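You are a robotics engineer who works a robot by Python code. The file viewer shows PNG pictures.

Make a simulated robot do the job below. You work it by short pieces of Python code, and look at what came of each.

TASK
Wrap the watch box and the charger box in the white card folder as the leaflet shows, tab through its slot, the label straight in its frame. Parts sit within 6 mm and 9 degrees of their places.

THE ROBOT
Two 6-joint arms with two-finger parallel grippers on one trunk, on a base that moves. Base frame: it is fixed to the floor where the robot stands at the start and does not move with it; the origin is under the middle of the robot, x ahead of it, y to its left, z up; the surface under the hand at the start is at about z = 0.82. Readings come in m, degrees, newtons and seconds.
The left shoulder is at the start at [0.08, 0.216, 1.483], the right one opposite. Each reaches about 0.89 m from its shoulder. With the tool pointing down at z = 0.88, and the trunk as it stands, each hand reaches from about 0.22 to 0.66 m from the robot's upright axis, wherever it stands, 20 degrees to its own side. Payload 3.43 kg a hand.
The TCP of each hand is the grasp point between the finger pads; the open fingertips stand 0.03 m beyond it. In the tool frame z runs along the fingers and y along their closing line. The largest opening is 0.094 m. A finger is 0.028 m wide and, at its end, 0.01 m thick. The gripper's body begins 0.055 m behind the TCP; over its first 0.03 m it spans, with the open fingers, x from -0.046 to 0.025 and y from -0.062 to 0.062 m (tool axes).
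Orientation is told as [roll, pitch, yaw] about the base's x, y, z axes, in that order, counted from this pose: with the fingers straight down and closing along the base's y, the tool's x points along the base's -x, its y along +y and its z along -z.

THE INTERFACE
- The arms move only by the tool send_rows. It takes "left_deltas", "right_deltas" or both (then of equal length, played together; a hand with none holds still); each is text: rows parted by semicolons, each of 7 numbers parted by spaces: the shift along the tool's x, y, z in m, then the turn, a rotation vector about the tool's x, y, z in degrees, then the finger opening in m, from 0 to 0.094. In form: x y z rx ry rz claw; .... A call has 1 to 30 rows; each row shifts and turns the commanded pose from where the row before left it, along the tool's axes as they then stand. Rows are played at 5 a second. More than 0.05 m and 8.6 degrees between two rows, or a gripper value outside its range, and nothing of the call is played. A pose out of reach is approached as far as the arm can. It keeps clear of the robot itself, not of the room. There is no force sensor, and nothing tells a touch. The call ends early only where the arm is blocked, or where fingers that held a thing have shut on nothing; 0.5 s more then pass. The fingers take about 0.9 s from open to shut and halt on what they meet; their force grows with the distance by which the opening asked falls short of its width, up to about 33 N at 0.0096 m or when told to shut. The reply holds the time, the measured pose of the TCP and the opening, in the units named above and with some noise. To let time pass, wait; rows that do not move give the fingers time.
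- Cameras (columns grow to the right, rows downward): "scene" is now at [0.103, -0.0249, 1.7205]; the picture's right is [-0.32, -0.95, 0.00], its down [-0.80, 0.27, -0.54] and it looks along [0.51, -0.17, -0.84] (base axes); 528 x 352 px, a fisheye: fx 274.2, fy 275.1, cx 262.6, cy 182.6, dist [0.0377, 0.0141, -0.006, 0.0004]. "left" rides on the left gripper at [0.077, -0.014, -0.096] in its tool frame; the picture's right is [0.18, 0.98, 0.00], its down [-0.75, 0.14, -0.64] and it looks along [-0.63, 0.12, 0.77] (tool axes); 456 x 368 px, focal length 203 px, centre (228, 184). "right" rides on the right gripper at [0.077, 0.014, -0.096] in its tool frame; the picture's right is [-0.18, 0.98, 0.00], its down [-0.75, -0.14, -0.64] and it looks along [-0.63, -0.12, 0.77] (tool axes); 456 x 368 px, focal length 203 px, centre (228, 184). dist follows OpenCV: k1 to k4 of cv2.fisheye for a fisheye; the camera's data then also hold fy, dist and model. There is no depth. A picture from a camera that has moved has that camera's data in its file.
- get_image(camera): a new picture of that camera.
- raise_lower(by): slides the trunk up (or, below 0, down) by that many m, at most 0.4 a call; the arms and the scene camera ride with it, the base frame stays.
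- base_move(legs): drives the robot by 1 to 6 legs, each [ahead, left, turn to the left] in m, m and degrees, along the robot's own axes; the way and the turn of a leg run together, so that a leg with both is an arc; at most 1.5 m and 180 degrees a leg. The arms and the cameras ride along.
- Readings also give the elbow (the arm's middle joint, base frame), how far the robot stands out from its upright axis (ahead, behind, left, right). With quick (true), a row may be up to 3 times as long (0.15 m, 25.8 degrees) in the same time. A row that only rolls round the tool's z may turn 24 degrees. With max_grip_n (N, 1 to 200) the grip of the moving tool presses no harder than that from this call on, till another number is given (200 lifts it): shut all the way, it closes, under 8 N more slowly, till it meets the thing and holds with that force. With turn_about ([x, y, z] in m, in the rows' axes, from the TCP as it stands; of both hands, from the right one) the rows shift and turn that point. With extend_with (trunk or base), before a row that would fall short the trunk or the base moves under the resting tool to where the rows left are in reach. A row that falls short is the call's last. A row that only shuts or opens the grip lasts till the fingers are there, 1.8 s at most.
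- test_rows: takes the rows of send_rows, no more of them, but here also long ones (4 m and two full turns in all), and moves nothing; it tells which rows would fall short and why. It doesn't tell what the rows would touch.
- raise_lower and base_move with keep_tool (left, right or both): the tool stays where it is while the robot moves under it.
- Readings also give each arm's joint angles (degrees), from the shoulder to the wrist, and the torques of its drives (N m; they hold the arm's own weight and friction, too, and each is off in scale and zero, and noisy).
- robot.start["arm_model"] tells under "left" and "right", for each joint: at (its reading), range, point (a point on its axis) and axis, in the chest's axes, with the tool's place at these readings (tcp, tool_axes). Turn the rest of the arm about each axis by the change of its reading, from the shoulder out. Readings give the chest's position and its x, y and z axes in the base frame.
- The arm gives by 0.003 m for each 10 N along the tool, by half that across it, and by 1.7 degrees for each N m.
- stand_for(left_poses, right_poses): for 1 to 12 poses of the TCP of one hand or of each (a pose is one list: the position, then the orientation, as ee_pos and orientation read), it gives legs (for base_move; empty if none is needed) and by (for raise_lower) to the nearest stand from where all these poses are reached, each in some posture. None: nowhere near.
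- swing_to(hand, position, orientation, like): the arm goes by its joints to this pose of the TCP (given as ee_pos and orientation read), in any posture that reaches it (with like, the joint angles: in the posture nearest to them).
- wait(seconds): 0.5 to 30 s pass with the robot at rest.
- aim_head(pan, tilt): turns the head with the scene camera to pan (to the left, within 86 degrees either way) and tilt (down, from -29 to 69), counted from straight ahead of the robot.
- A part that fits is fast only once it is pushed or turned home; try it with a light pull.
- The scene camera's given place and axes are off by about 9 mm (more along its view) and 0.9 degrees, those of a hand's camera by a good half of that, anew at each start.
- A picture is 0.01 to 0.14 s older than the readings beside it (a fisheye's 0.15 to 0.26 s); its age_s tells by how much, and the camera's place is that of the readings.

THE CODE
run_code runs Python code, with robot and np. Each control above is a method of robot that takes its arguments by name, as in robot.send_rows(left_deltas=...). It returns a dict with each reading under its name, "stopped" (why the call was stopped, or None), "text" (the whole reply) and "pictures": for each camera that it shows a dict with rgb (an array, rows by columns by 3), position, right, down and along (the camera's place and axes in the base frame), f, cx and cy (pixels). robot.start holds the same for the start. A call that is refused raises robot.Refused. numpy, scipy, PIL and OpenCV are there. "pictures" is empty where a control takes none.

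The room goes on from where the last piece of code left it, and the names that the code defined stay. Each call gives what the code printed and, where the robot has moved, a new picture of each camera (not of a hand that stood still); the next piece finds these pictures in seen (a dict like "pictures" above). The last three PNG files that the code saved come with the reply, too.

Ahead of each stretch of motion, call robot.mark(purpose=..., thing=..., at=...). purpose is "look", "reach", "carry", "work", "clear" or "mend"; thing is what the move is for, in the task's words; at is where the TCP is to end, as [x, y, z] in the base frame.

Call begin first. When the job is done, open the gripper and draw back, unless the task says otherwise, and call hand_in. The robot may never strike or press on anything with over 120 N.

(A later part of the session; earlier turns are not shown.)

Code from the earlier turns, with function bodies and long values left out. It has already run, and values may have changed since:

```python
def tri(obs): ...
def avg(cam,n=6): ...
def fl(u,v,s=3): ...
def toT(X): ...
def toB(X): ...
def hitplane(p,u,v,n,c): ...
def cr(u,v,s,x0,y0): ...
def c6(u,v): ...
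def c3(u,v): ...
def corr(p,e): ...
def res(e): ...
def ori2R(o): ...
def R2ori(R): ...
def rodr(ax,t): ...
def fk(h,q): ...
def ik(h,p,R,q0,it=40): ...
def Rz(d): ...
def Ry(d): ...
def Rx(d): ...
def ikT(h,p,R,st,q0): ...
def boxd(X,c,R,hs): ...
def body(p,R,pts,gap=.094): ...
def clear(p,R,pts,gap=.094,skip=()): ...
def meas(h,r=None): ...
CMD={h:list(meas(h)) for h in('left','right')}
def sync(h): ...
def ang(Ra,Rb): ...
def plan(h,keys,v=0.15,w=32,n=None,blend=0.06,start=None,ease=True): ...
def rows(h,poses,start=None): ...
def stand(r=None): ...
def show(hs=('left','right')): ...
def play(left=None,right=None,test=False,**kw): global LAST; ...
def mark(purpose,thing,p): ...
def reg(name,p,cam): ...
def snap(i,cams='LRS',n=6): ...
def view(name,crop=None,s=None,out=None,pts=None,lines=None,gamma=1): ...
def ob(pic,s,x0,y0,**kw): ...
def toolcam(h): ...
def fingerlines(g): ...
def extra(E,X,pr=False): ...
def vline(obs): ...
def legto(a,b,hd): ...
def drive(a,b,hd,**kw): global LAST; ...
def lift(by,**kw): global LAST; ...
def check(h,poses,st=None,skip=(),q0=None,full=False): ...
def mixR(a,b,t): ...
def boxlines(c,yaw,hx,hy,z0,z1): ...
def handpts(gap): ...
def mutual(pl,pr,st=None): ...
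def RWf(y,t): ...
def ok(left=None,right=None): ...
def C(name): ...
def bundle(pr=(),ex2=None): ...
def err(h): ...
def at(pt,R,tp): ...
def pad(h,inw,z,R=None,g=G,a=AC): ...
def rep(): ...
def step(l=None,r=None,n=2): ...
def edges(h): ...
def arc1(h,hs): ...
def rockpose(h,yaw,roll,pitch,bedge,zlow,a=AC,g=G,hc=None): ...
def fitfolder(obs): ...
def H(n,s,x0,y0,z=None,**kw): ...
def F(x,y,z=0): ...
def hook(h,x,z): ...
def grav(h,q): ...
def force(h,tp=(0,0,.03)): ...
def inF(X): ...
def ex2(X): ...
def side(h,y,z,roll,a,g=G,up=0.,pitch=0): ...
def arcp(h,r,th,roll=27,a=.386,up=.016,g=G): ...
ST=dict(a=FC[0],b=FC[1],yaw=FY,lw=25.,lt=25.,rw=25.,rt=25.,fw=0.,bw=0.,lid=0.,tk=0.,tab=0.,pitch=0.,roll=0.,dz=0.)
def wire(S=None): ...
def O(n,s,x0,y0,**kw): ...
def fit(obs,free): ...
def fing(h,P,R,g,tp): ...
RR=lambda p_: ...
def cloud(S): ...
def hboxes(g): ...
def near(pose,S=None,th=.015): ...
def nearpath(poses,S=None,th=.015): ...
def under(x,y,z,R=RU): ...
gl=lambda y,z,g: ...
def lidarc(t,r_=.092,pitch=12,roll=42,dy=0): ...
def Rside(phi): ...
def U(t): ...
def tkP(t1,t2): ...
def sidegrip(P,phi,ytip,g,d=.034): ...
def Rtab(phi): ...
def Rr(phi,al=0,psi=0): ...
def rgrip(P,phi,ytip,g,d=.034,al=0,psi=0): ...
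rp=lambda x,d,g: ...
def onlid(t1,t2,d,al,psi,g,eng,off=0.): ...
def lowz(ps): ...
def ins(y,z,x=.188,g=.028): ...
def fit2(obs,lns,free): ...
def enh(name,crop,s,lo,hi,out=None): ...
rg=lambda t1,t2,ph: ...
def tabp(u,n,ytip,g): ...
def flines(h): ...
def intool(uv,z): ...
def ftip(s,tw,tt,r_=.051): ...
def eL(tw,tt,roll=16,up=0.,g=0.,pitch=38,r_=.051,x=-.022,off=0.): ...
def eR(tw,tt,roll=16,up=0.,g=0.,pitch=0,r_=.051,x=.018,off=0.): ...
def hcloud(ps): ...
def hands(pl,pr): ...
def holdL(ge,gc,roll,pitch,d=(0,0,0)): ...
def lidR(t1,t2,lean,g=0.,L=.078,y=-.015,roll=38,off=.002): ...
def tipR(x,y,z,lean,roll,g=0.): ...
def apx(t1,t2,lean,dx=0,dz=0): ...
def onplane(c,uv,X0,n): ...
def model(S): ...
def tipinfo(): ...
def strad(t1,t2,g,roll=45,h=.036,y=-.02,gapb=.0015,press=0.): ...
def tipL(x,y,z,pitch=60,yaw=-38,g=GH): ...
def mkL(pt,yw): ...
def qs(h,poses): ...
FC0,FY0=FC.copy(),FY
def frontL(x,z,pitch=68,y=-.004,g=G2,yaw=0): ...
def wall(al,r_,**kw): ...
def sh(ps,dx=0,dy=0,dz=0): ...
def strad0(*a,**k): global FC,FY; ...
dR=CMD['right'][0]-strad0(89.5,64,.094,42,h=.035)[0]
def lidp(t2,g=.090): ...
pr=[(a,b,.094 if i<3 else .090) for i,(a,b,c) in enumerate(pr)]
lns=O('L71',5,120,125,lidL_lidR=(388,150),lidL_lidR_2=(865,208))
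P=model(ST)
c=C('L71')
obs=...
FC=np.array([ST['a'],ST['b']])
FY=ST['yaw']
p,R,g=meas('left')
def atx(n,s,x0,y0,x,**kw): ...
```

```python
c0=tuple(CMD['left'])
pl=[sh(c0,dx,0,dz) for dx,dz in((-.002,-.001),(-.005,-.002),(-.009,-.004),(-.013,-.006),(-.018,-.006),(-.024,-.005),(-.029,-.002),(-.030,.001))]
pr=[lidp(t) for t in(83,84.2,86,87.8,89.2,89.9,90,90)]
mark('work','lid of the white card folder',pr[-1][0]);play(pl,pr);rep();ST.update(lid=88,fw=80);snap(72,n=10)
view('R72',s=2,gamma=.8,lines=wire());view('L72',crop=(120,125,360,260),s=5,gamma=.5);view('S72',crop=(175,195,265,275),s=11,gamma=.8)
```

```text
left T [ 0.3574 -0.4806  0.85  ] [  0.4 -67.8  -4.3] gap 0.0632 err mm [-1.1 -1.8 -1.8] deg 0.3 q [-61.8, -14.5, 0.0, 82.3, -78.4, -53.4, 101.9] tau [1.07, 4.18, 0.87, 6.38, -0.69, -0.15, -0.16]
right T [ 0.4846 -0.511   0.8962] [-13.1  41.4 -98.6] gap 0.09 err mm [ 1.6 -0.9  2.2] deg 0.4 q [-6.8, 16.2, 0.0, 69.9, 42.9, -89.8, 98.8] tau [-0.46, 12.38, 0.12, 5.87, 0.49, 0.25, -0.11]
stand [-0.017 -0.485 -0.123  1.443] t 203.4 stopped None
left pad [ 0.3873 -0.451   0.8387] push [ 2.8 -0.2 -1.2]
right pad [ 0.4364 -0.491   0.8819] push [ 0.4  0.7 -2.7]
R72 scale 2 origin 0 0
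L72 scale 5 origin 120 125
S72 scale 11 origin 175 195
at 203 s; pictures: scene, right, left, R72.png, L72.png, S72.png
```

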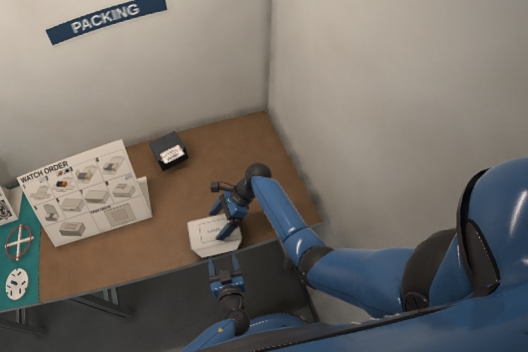

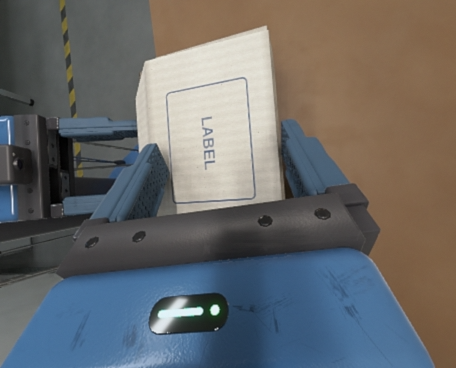

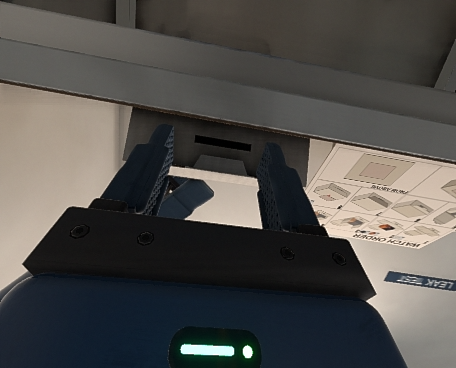

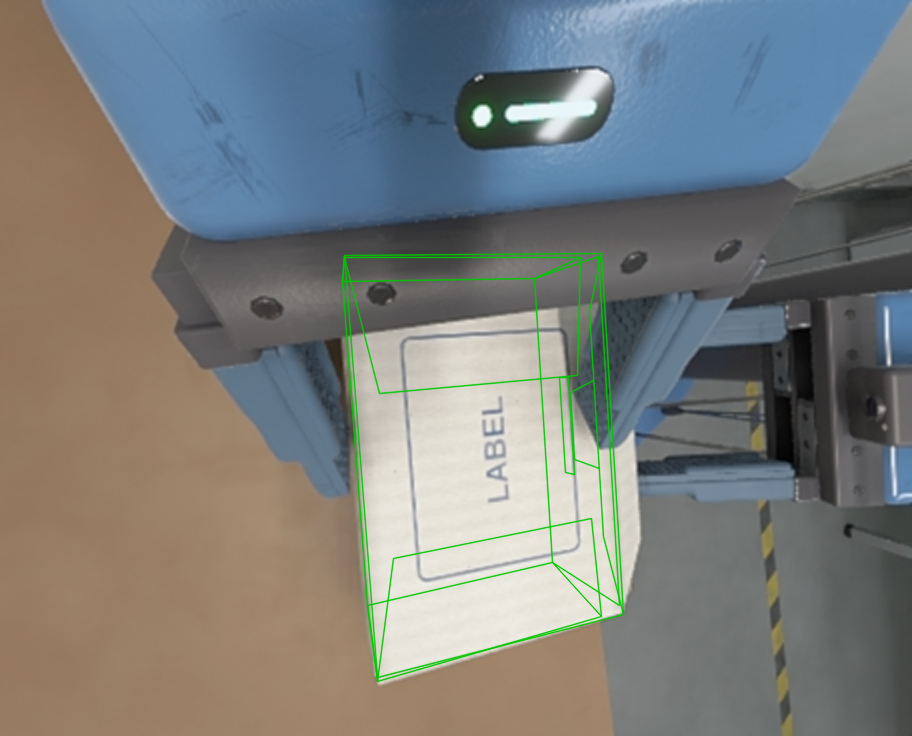

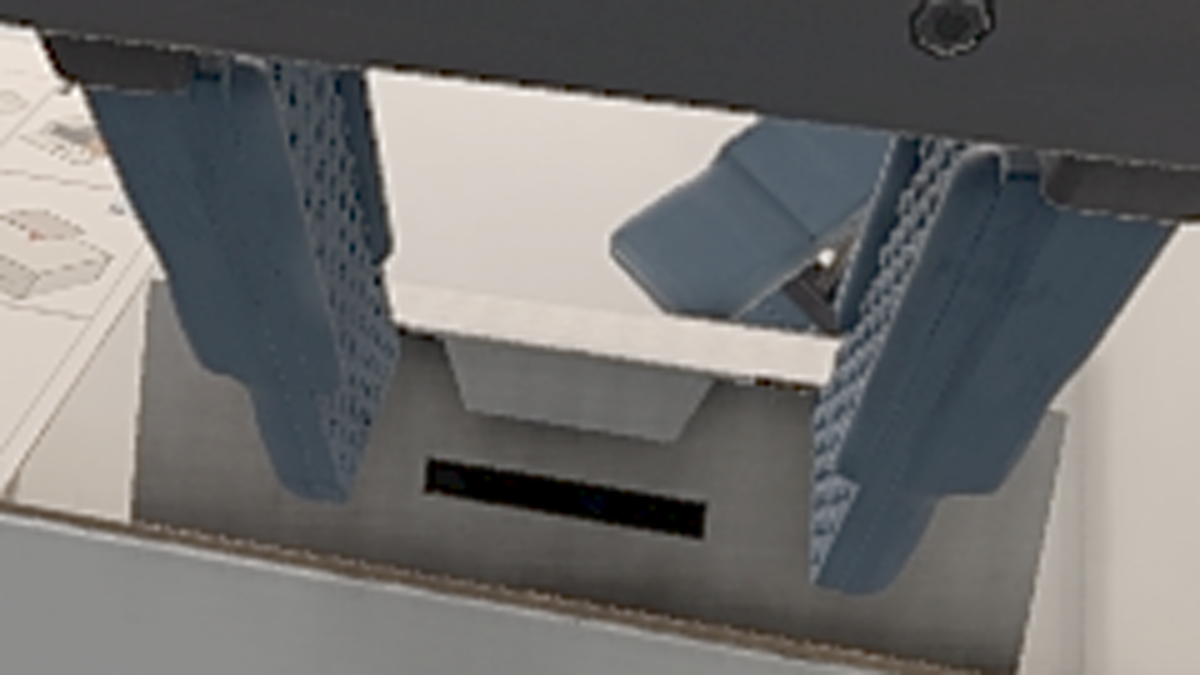

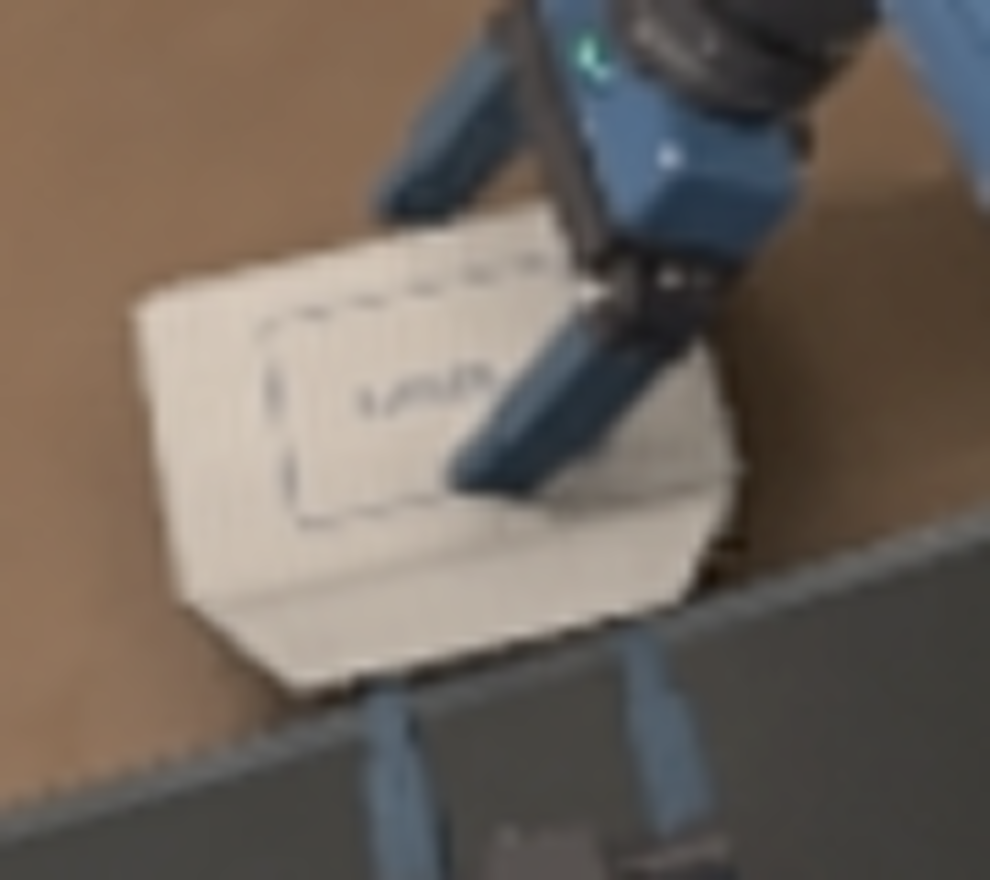

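```python
ST.update(tk=48)
obs=O('S72',11,175,195,tkL=(298,695),tkR=(683,600))+O('R72',2,0,0,lidL=(620,616),mBL=(419,582),mFL=(580,550),mBR=(401,339),mFR=(566,328),tkL=(641,541))
fit2(obs,O('R72',2,0,0,tkL_tkR=(635,430)),'a b yaw lid tk');FC=np.array([ST['a'],ST['b']]);FY=ST['yaw'];tipinfo()
P=model(ST);print({k:inF(P[k]).round(4) for k in('lidL','tabL0')})
p,R,g=meas('left');print([inF(p+R@[-.014,s*g/2,.03]).round(4) for s in(1,-1)])
for x in(-.053,-.057):atx('L72',5,120,125,x,sl1=(428,458),sl2=(706,503),sl3=(704,540),sl4=(425,492))
for x in(-.054,-.060,-.066):atx('L72',5,120,125,x,fL=(150,282),fR=(1066,414))
atx('L72',5,120,125,-.051,bL=(131,520),bR=(1016,672))
atx('L72',5,120,125,-.056,c1=(397,283),c2=(838,338))
for x in(-.072,-.076):atx('L72',5,120,125,x,tabL0=(442,338),tabR0=(714,378))
for x in(-.060,-.064,-.068):atx('L72',5,120,125,x,tabL=(467,409),tabR=(677,442))
view('R72',crop=(280,200,360,320),s=8)
```

```text
{'a': 0.472, 'b': -0.4825, 'yaw': -4.4, 'lid': 87.6, 'tk': 34.1}
{'S72tkL': 0.5, 'S72tkR': 0.8, 'R72lidL': 1.5, 'R72mBL': 0.6, 'R72mFL': 0.9, 'R72mBR': 1.0, 'R72mFR': 0.3, 'R72tkL': 0.2} [-0.]
[-0.013 -0.052  0.029] L 0.0925 y -0.0221 n -0.0029 [-0.0423 -0.0221  0.0543]
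[-0.013 -0.045  0.029] L 0.0856 y -0.0215 n -0.002 [-0.0354 -0.0215  0.0531]
[-0.013  0.045  0.029] L -0.0034 y -0.0145 n 0.0096 [ 0.053  -0.0145  0.0378]
{'lidL': array([-0.0554,  0.078 ,  0.0519]), 'tabL0': array([-0.0792,  0.0222,  0.0372])}
[array([-0.0817,  0.025 ,  0.0307]), array([-0.0812, -0.0382,  0.0305])]
-0.053 {'sl1': [0.0251, 0.0193], 'sl2': [-0.0245, 0.0192], 'sl3': [-0.0249, 0.0129], 'sl4': [0.0244, 0.0133]}
-0.057 {'sl1': [0.0243, 0.0187], 'sl2': [-0.0242, 0.0186], 'sl3': [-0.0246, 0.0125], 'sl4': [0.0236, 0.0129]}
-0.054 {'fL': [0.0855, 0.044], 'fR': [-0.0832, 0.0437]}
-0.06 {'fL': [0.0822, 0.0424], 'fR': [-0.0808, 0.0421]}
-0.066 {'fL': [0.0788, 0.0408], 'fR': [-0.0785, 0.0405]}
-0.051 {'bL': [0.0772, -0.0], 'bR': [-0.077, 0.0004]}
-0.056 {'c1': [0.0369, 0.05], 'c2': [-0.0438, 0.0511]}
-0.072 {'tabL0': [0.0227, 0.0367], 'tabR0': [-0.0223, 0.0365]}
-0.076 {'tabL0': [0.0218, 0.0356], 'tabR0': [-0.0221, 0.0355]}
-0.06 {'tabL': [0.0186, 0.0278], 'tabR': [-0.0181, 0.0276]}
-0.064 {'tabL': [0.0178, 0.027], 'tabR': [-0.018, 0.0269]}
-0.068 {'tabL': [0.0171, 0.0263], 'tabR': [-0.0179, 0.0261]}
R72 scale 8 origin 280 200
at 203 s; pictures: R72.png
```

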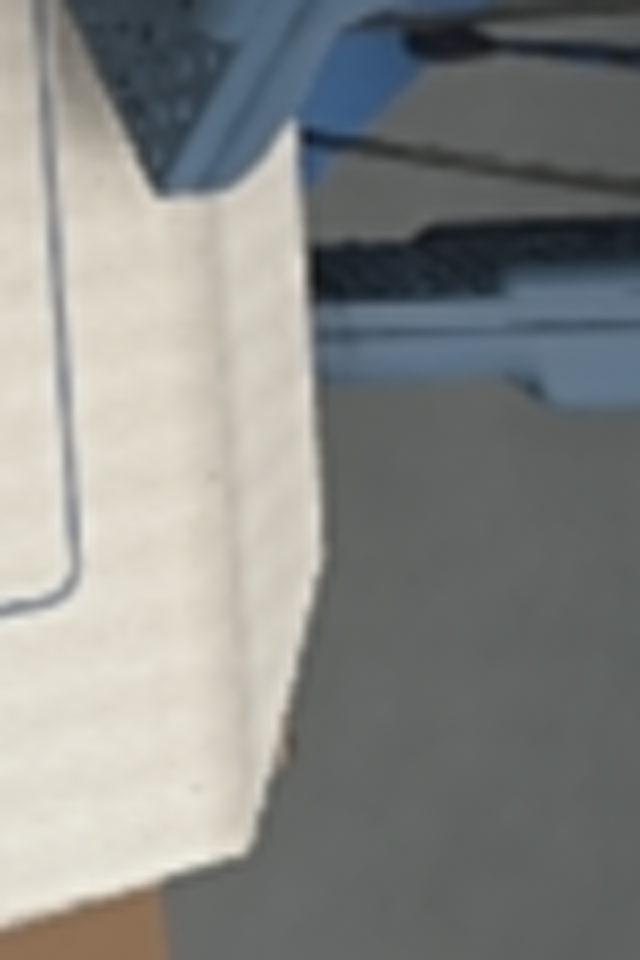

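```python
pl=plan('left',[frontL(-.078,.0318,80,-.005),frontL(-.064,.0322,83,-.005),frontL(-.0502,.0325,83,-.005)],v=.04,w=28,blend=.04)
pr=[tuple(CMD['right'])]*len(pl)+[lidp(t) for t in(91.2,92.6,93.6)]
check('left',pl)
if ok(pl,pr):
    mark('mend','front wall of the white card folder',pl[-1][0]);play(pl,pr);rep();ST.update(lid=90,fw=89);snap(73,n=10)
    view('R73',s=2,gamma=.8,lines=wire());view('L73',crop=(120,125,360,260),s=5,gamma=.5);view('S73',crop=(175,195,265,275),s=11,gamma=.8)
```

```text
left end q [ -57.   -7.    0.   63. -107.  -56.  127.] margin 44.1 ikerr 0.0 dq 8 {'table': 0.006}
left hand would fall short: row 3 (row 3: the arm would meet the robot's body; short by 0.004 m and 5.0 degrees; another posture of the arm reaches the last pose; with extend_with the robot looks for a place from which the rows are in reach)
at 203 s; pictures: scene
```

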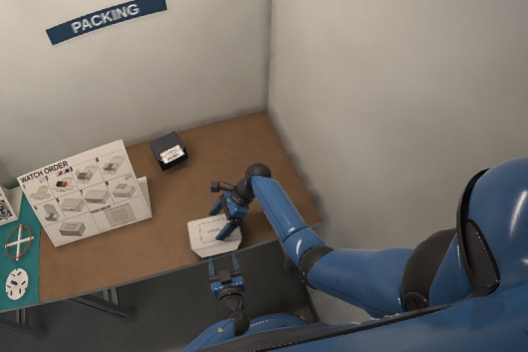

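```python
pl=plan('left',[frontL(-.072,.0312,72,-.005),frontL(-.061,.0318,78,-.005),frontL(-.0502,.0325,83,-.005)],n=8,blend=.04)
pr=[tuple(CMD['right'])]*len(pl)+[lidp(t) for t in(91.2,92.6,93.6)]
check('left',pl)
if ok(pl,pr):
    mark('mend','front wall of the white card folder',pl[-1][0]);play(pl,pr);rep();ST.update(lid=90,fw=89);snap(73,n=10)
    view('R73',s=2,gamma=.8,lines=wire());view('L73',crop=(120,125,360,260),s=5,gamma=.5);view('S73',crop=(175,195,265,275),s=11,gamma=.8)
```

```text
left end q [ -57.   -7.    0.   63. -107.  -56.  127.] margin 44.8 ikerr 0.0 dq 4 {'table': 0.006}
every row is in reach
left T [ 0.3905 -0.4827  0.8421] [  0.6 -83.1  -4.9] gap 0.0632 err mm [-0.8 -1.4 -2. ] deg 0.2 q [-57.7, -6.8, 0.0, 61.9, -106.6, -56.4, 127.5] tau [1.56, 8.81, 0.86, 7.36, -1.28, -0.89, -0.03]
right T [ 0.4838 -0.51    0.8955] [ -8.1  41.8 -95.3] gap 0.0894 err mm [3.  0.1 4. ] deg 0.2 q [-7.0, 14.1, 0.0, 72.9, 42.5, -87.6, 97.1] tau [-2.04, 9.42, 0.0, 5.11, 0.34, -0.29, -0.26]
stand [-0.017 -0.485 -0.125  1.443] t 206.0 stopped None
left pad [ 0.4226 -0.4534  0.8385] push [ 4.2 -1.1  2.4]
right pad [ 0.4369 -0.49    0.8781] push [-2.1  1.8 -4.5]
R73 scale 2 origin 0 0
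L73 scale 5 origin 120 125
S73 scale 11 origin 175 195
at 206 s; pictures: scene, right, left, R73.png, L73.png, S73.png
```

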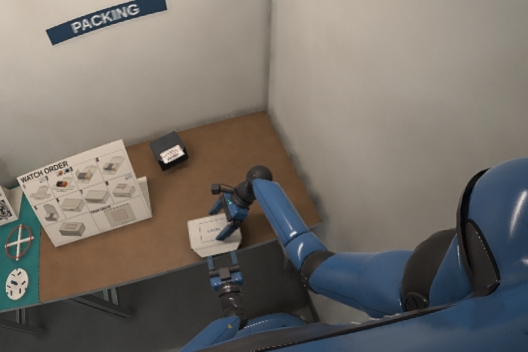

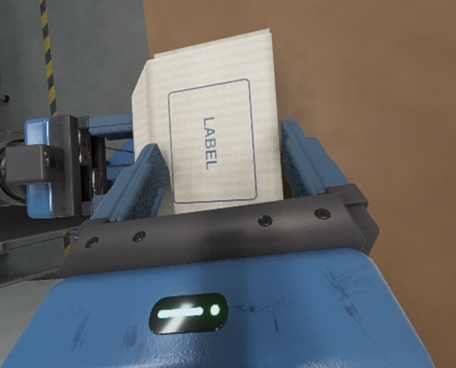

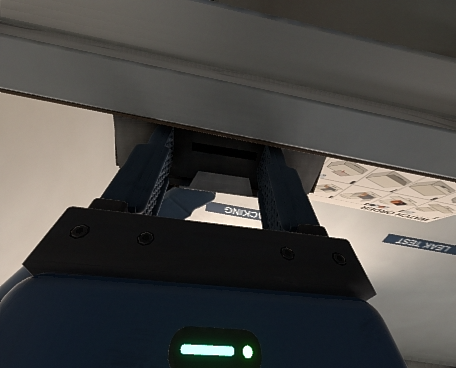

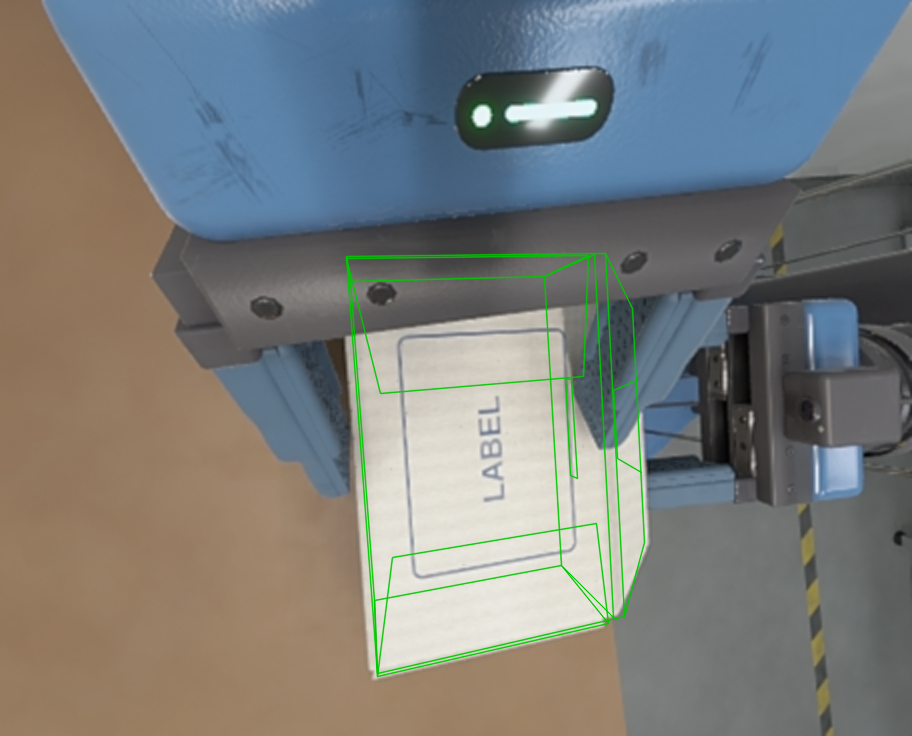

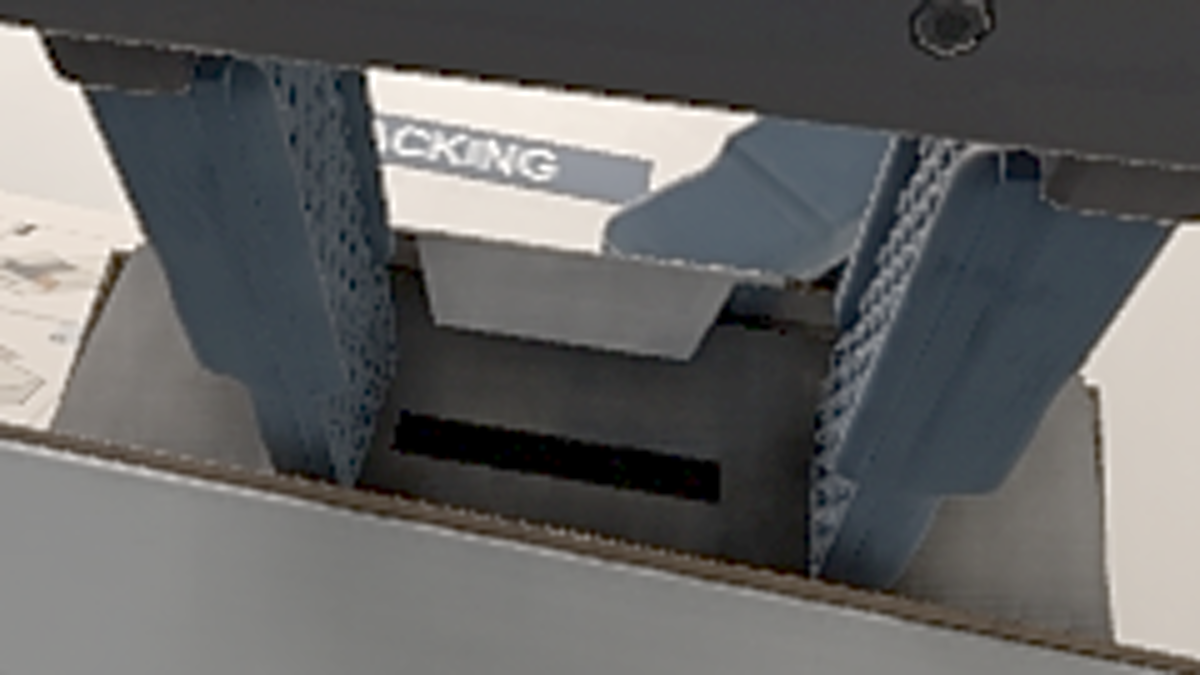

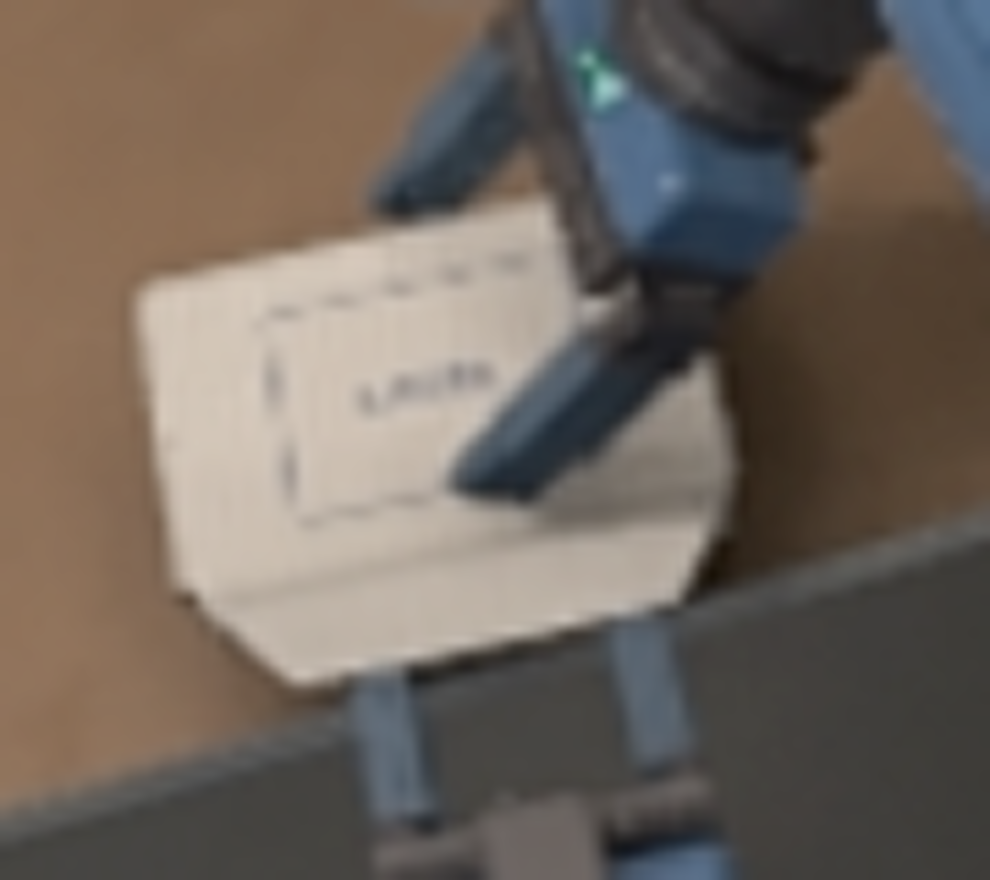

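```python
pl=plan('left',[frontL(-.061,.0315,78,-.005),frontL(-.073,.030,72,-.005),frontL(-.088,.030,67,-.004)],n=7,blend=.04)
if ok(pl):
    mark('reach','tuck flap of the white card folder',pl[-1][0]);play(pl);rep();snap(74,n=10)
    view('R74',s=2,gamma=.8,lines=wire());view('L74',crop=(120,125,360,260),s=5,gamma=.5);view('S74',crop=(175,195,265,275),s=11,gamma=.8)
```

```text
every row is in reach
left T [ 0.352  -0.4785  0.8482] [  0.5 -67.   -4.8] gap 0.0632 err mm [-0.4 -1.2 -2.2] deg 0.2 q [-62.3, -15.5, 0.0, 83.3, -77.2, -53.2, 101.2] tau [1.01, 3.97, 1.16, 5.77, -0.91, -0.24, -0.04]
stand [-0.017 -0.485 -0.125  1.443] t 207.8 stopped None
left pad [ 0.3819 -0.4491  0.8366] push [ 3.8  0.2 -1.5]
right pad [ 0.4366 -0.4898  0.8781] push [-1.9  1.3 -5.1]
R74 scale 2 origin 0 0
L74 scale 5 origin 120 125
S74 scale 11 origin 175 195
at 208 s; pictures: scene, left, R74.png, L74.png, S74.png
```

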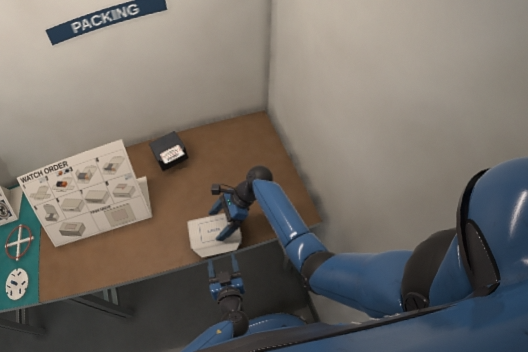

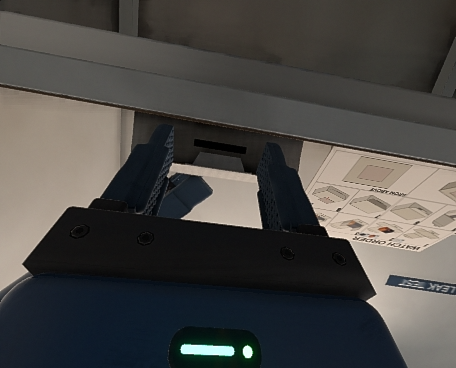

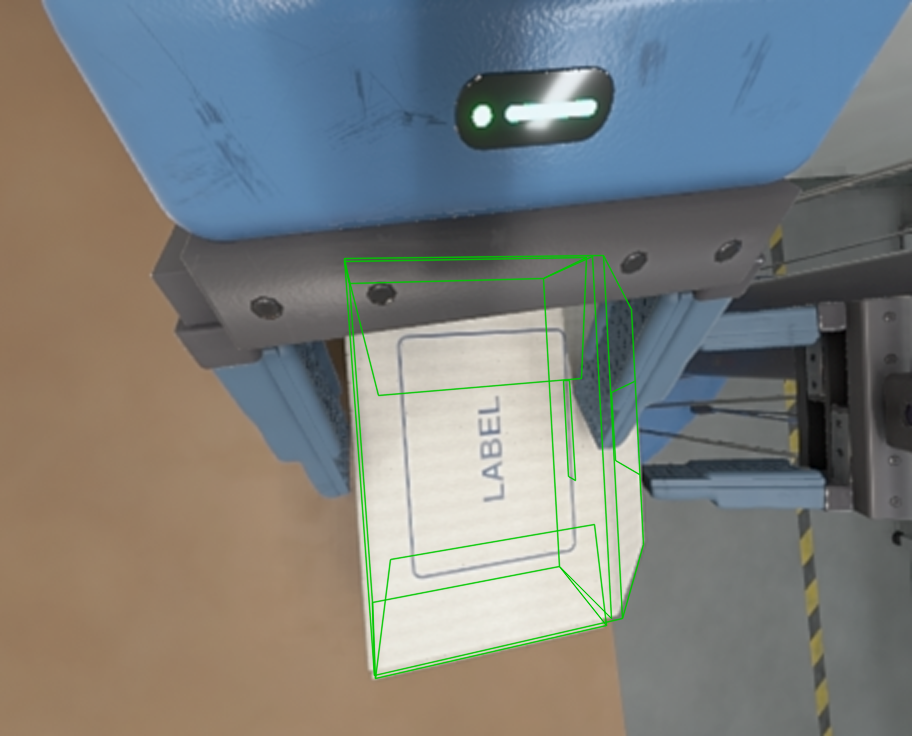

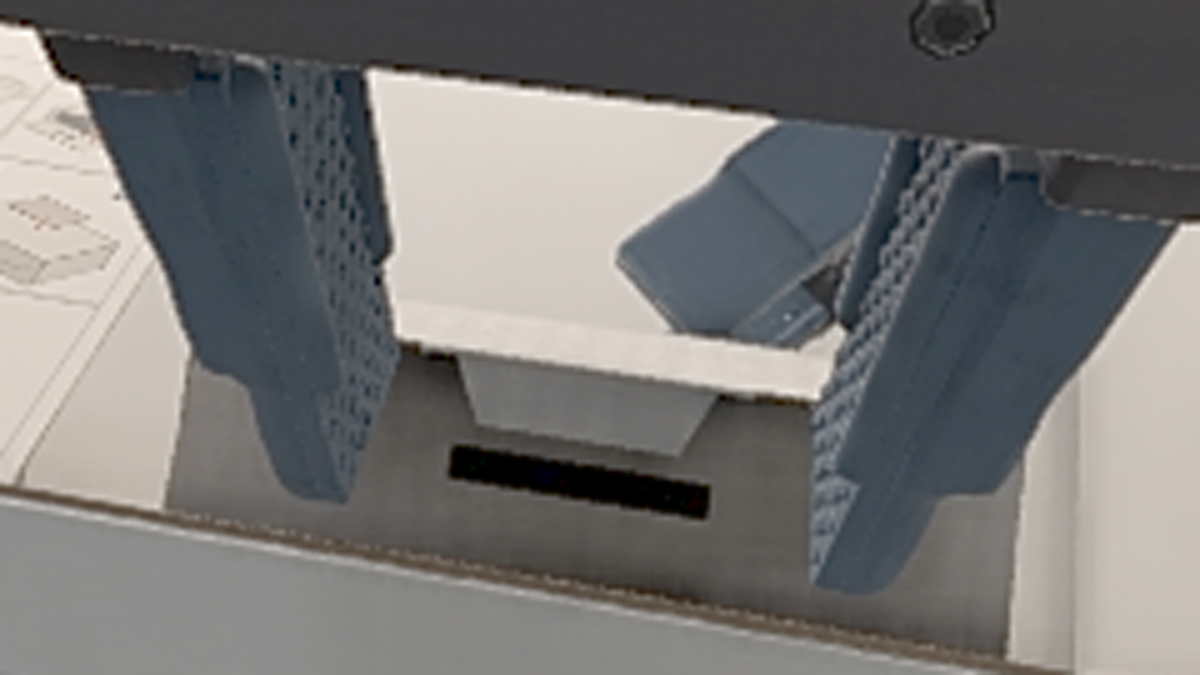

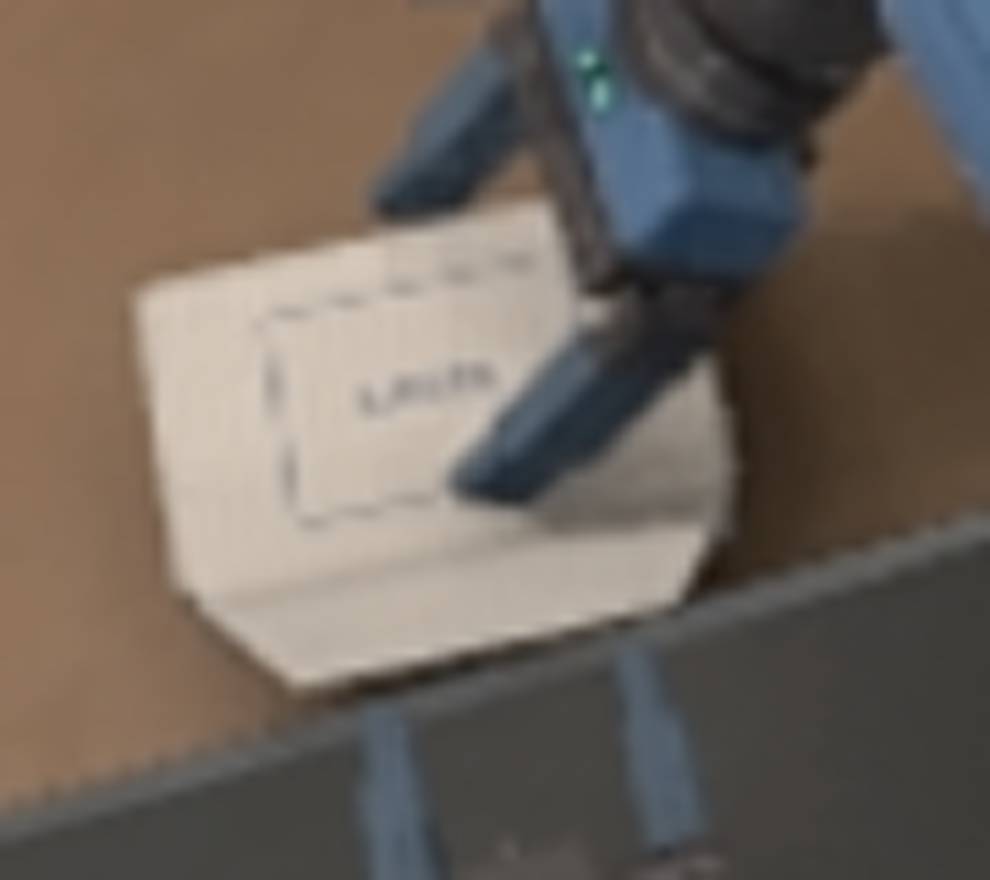

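```python
obs=O('S74',11,175,195,tkL=(296,690),tkR=(680,600))+O('R74',2,0,0,lidL=(616,615),mBL=(414,578),mFL=(576,551),mBR=(399,339),mFR=(562,328),tkL=(641,542))
fit2(obs,[],'a b yaw lid tk');FC=np.array([ST['a'],ST['b']]);FY=ST['yaw']
atx('L74',5,120,125,-.0515,sl1=(453,445),sl2=(711,485),sl3=(707,520),sl4=(447,478),bL=(164,508),bR=(1005,655))
atx('L74',5,120,125,-.056,c1=(397,299),c2=(830,353))
atx('L74',5,120,125,-.079,tabL0=(455,354),tabR0=(721,393))
atx('L74',5,120,125,-.072,tabL=(478,424),tabR=(680,456))
p,R,g=meas('left');print([inF(p+R@[-.014,s*g/2,.03]).round(4) for s in(1,-1)])
PT=np.array([-.0555,.0465])
def tuck(t,pitch=67,d=.011,back=0.):
    e=PT+.028*np.array([-np.cos(np.radians(t)),-np.sin(np.radians(t))])+.001*np.array([-np.sin(np.radians(t)),np.cos(np.radians(t))])
    a_=np.radians(max(t,pitch));c=e+d*np.array([np.cos(a_),np.sin(a_)]);return frontL(c[0]-back,c[1]+.002,pitch,-.002)
pl=plan('left',[tuck(34,back=.009)],n=3,ease=False)
pl+=plan('left',[tuck(34),tuck(46),tuck(58),tuck(68)],v=.025,start=pl[-1],blend=.04)
hands(pl,[CMD['right']])
if ok(pl):
    mark('work','tab of the white card folder',pl[-1][0]);play(pl);rep();ST.update(tk=68,tab=90);snap(75,n=12)
    view('R75',s=2,gamma=.8,lines=wire());view('L75',crop=(170,160,310,250),s=8,gamma=.45);view('S75',crop=(175,195,265,275),s=11,gamma=.8)
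```

```text
{'a': 0.473, 'b': -0.4842, 'yaw': -4.8, 'lid': 90.5, 'tk': 31.3}
{'S74tkL': 0.5, 'S74tkR': 0.8, 'R74lidL': 0.9, 'R74mBL': 1.1, 'R74mFL': 1.0, 'R74mBR': 1.2, 'R74mFR': 0.6, 'R74tkL': 0.1} []
-0.0515 {'sl1': [0.0252, 0.0205], 'sl2': [-0.023, 0.0208], 'sl3': [-0.0231, 0.0145], 'sl4': [0.0251, 0.0143], 'bL': [0.0771, 0.0002], 'bR': [-0.0751, 0.0003]}
-0.056 {'c1': [0.0406, 0.0458], 'c2': [-0.0412, 0.0474]}
-0.079 {'tabL0': [0.0225, 0.0315], 'tabR0': [-0.0211, 0.0317]}
-0.072 {'tabL': [0.0178, 0.0218], 'tabR': [-0.0162, 0.0218]}
[array([-0.0882,  0.0275,  0.0285]), array([-0.0878, -0.0357,  0.0283])]
hands (21, 'tip-', 'tip-', 9) end (21, 'tip-', 'tip-', 9)
every row is in reach
left T [ 0.38   -0.4794  0.8513] [  0.3 -67.   -4.7] gap 0.0632 err mm [ 1.5 -1.  -2.2] deg 0.4 q [-56.7, -13.5, 0.0, 82.0, -77.9, -48.3, 98.8] tau [0.39, 4.51, 0.65, 5.73, -0.7, -0.15, 0.01]
stand [-0.017 -0.485 -0.125  1.443] t 210.2 stopped None
left pad [ 0.41   -0.45    0.8396] push [ 1.3  0.1 -1.3]
right pad [ 0.4356 -0.4905  0.8769] push [-1.9  1.6 -5.1]
R75 scale 2 origin 0 0
L75 scale 8 origin 170 160
S75 scale 11 origin 175 195
at 210 s; pictures: scene, left, R75.png, L75.png, S75.png
```

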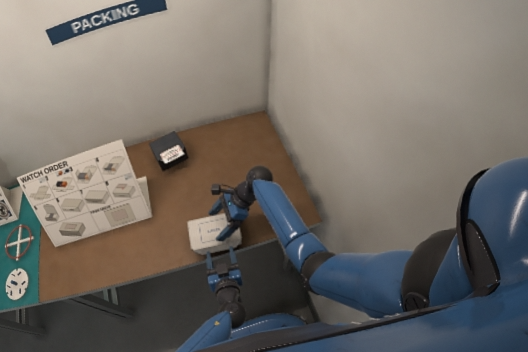

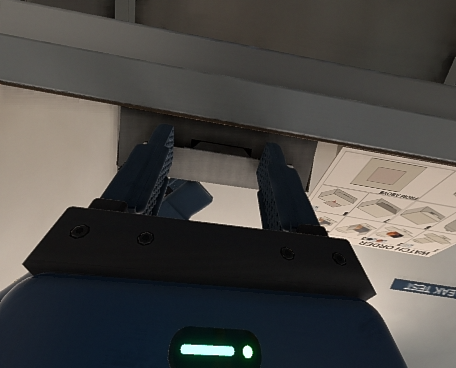

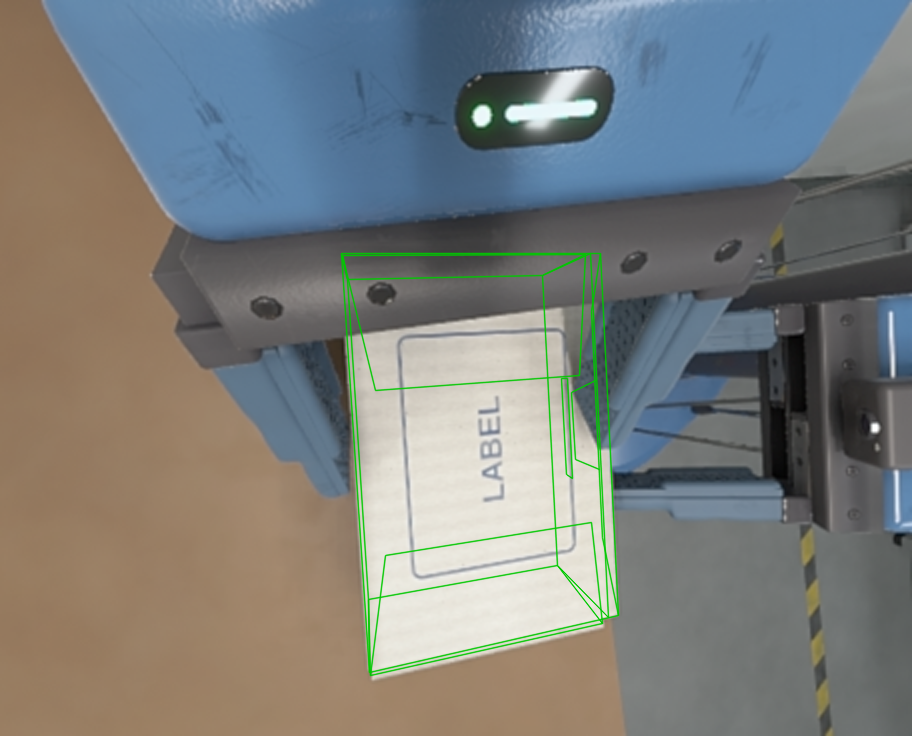

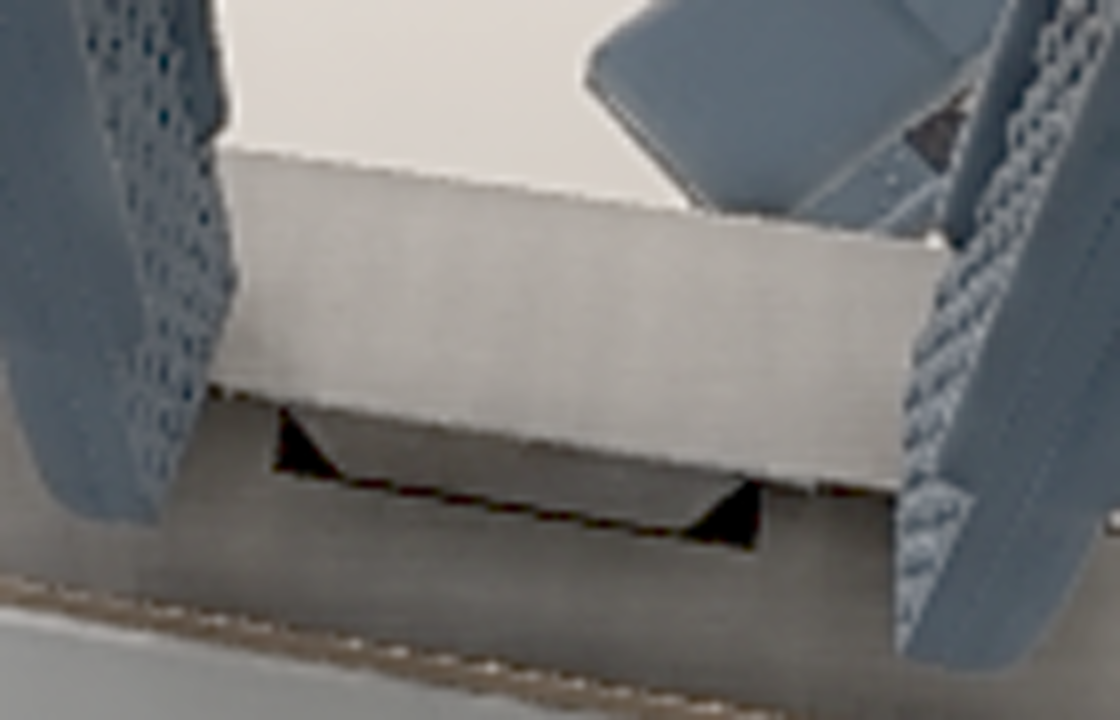

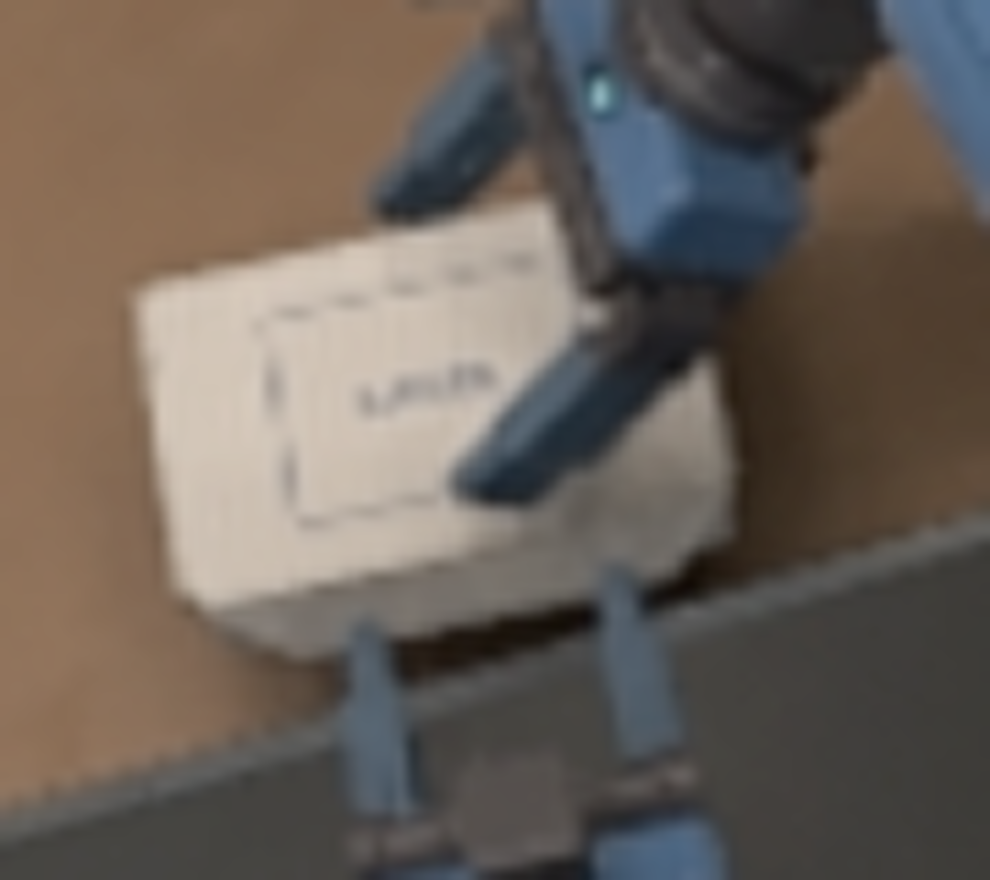

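```python
pl=plan('left',[frontL(-.0535,.0315,68,-.002)],n=6)
mark('work','tab of the white card folder',pl[-1][0]);play(pl);rep();snap(76,n=12)
p,R,g=meas('left');print([inF(p+R@[-.014,s*g/2,.03]).round(4) for s in(1,-1)])
view('L76',crop=(170,160,310,250),s=8,gamma=.45);view('S76',crop=(175,195,265,275),s=11,gamma=.8)
```

```text
left T [ 0.3863 -0.4793  0.8508] [  0.1 -68.   -4.6] gap 0.0627 err mm [-1.6 -0.2 -0.5] deg 0.3 q [-55.4, -12.6, 0.0, 80.4, -80.1, -47.1, 100.4] tau [1.8, 8.12, 0.51, 6.94, -1.15, -0.11, -0.07]
stand [-0.018 -0.485 -0.123  1.443] t 211.7 stopped None
left pad [ 0.4165 -0.4503  0.8396] push [ 9.6 -1.3 -1.9]
right pad [ 0.4355 -0.4903  0.8769] push [-3.   1.6 -3.9]
[array([-0.0539,  0.0292,  0.0316]), array([-0.0536, -0.0335,  0.0315])]
L76 scale 8 origin 170 160
S76 scale 11 origin 175 195
at 212 s; pictures: scene, left, L76.png, S76.png
```

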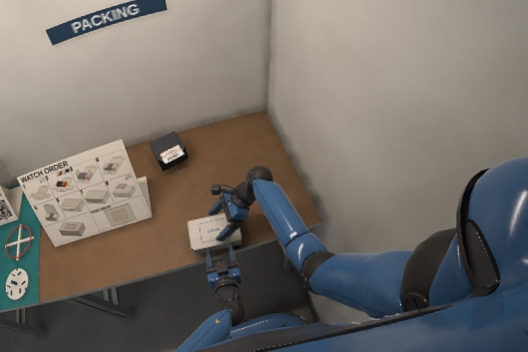

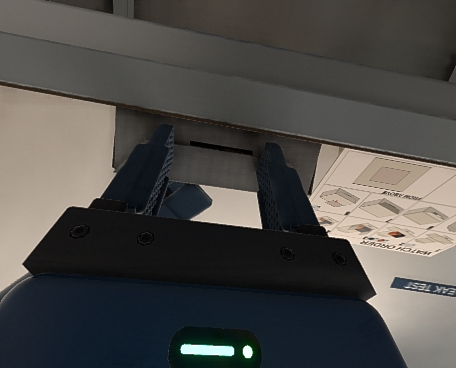

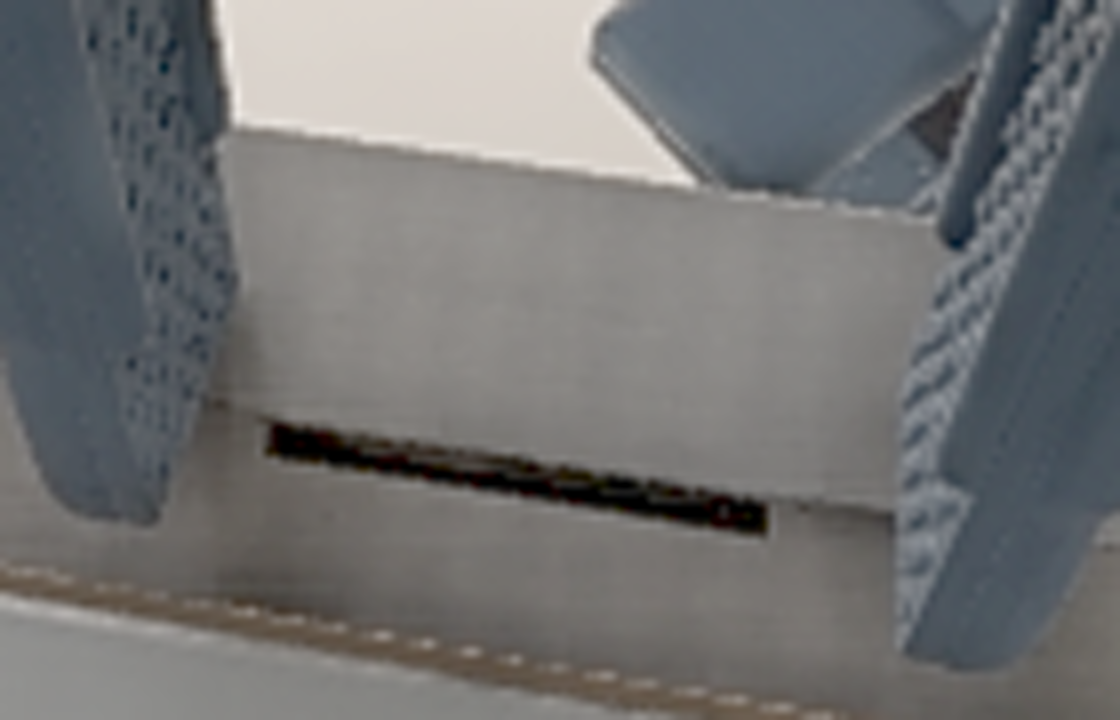

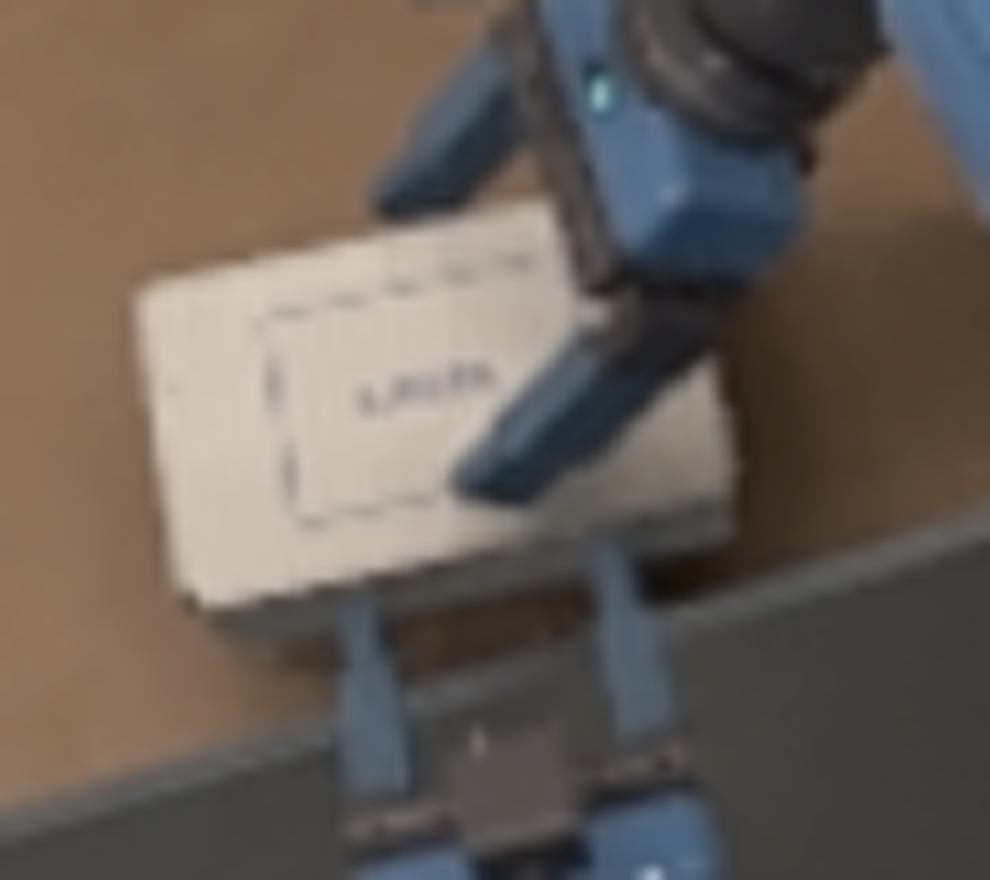

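```python
mark('work','tab of the white card folder',frontL(-.052,.0315,68,-.002)[0])
play([frontL(-.0527,.0315,68,-.002),frontL(-.0518,.0315,68,-.002)]);rep()
pl=[frontL(x,z,68,-.002) for x,z in((-.0535,.032),(-.055,.033),(-.0565,.0335),(-.058,.0335),(-.060,.0335),(-.062,.0335))]
pr=[lidp(t) for t in(92,90.3,89)]
mark('clear','tab of the white card folder',pl[-1][0]);play(pl,pr);rep();snap(77,n=12)
p,R,g=meas('left');print([inF(p+R@[-.014,s*g/2,.03]).round(4) for s in(1,-1)]);tipinfo()
view('L77',crop=(170,160,310,250),s=8,gamma=.45);view('S77',crop=(175,195,265,275),s=11,gamma=.8);ST['tk']=93;view('R77',s=2,gamma=.8,lines=wire())
```

```text
left T [ 0.3868 -0.4801  0.8491] [  0.1 -67.9  -4.6] gap 0.0627 err mm [-2.8 -0.8 -2.2] deg 0.3 q [-55.2, -12.6, 0.0, 80.5, -79.8, -46.9, 100.1] tau [2.07, 9.21, 1.18, 8.39, -1.28, -0.09, -0.08]
stand [-0.017 -0.485 -0.125  1.443] t 212.5 stopped None
left pad [ 0.4169 -0.451   0.8378] push [10.7 -1.8 -0.3]
right pad [ 0.4364 -0.4906  0.878 ] push [-4.1  1.5 -3.6]
left T [ 0.381  -0.48    0.8528] [  0.  -68.   -4.4] gap 0.0631 err mm [ 1.6 -1.6 -0.5] deg 0.4 q [-56.9, -13.4, 0.0, 81.6, -79.4, -48.5, 100.3] tau [0.82, 4.24, 0.71, 5.39, -0.8, -0.22, 0.01]
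right T [ 0.4852 -0.5121  0.8965] [-13.9  41.4 -99. ] gap 0.09 err mm [ 1.5 -2.   1.8] deg 0.3 q [-6.8, 16.5, 0.0, 69.5, 43.0, -90.3, 98.9] tau [-1.14, 12.04, 0.32, 5.75, 0.74, -0.43, -0.04]
stand [-0.017 -0.485 -0.13   1.443] t 213.9 stopped None
left pad [ 0.4112 -0.4507  0.8416] push [ 2.1  0.5 -1.7]
right pad [ 0.4368 -0.4922  0.8828] push [-2.3  0.5 -1. ]
[array([-0.0591,  0.0283,  0.0335]), array([-0.0587, -0.0348,  0.0335])]
[-0.013 -0.052  0.029] L 0.0927 y -0.0219 n -0.0085 [-0.0428 -0.0219  0.0552]
[-0.013 -0.045  0.029] L 0.0858 y -0.0213 n -0.0072 [-0.0359 -0.0213  0.0539]
[-0.013  0.045  0.029] L -0.0022 y -0.0135 n 0.0098 [ 0.0523 -0.0135  0.0377]
L77 scale 8 origin 170 160
S77 scale 11 origin 175 195
R77 scale 2 origin 0 0
at 214 s; pictures: scene, right, left, L77.png, S77.png, R77.png
```

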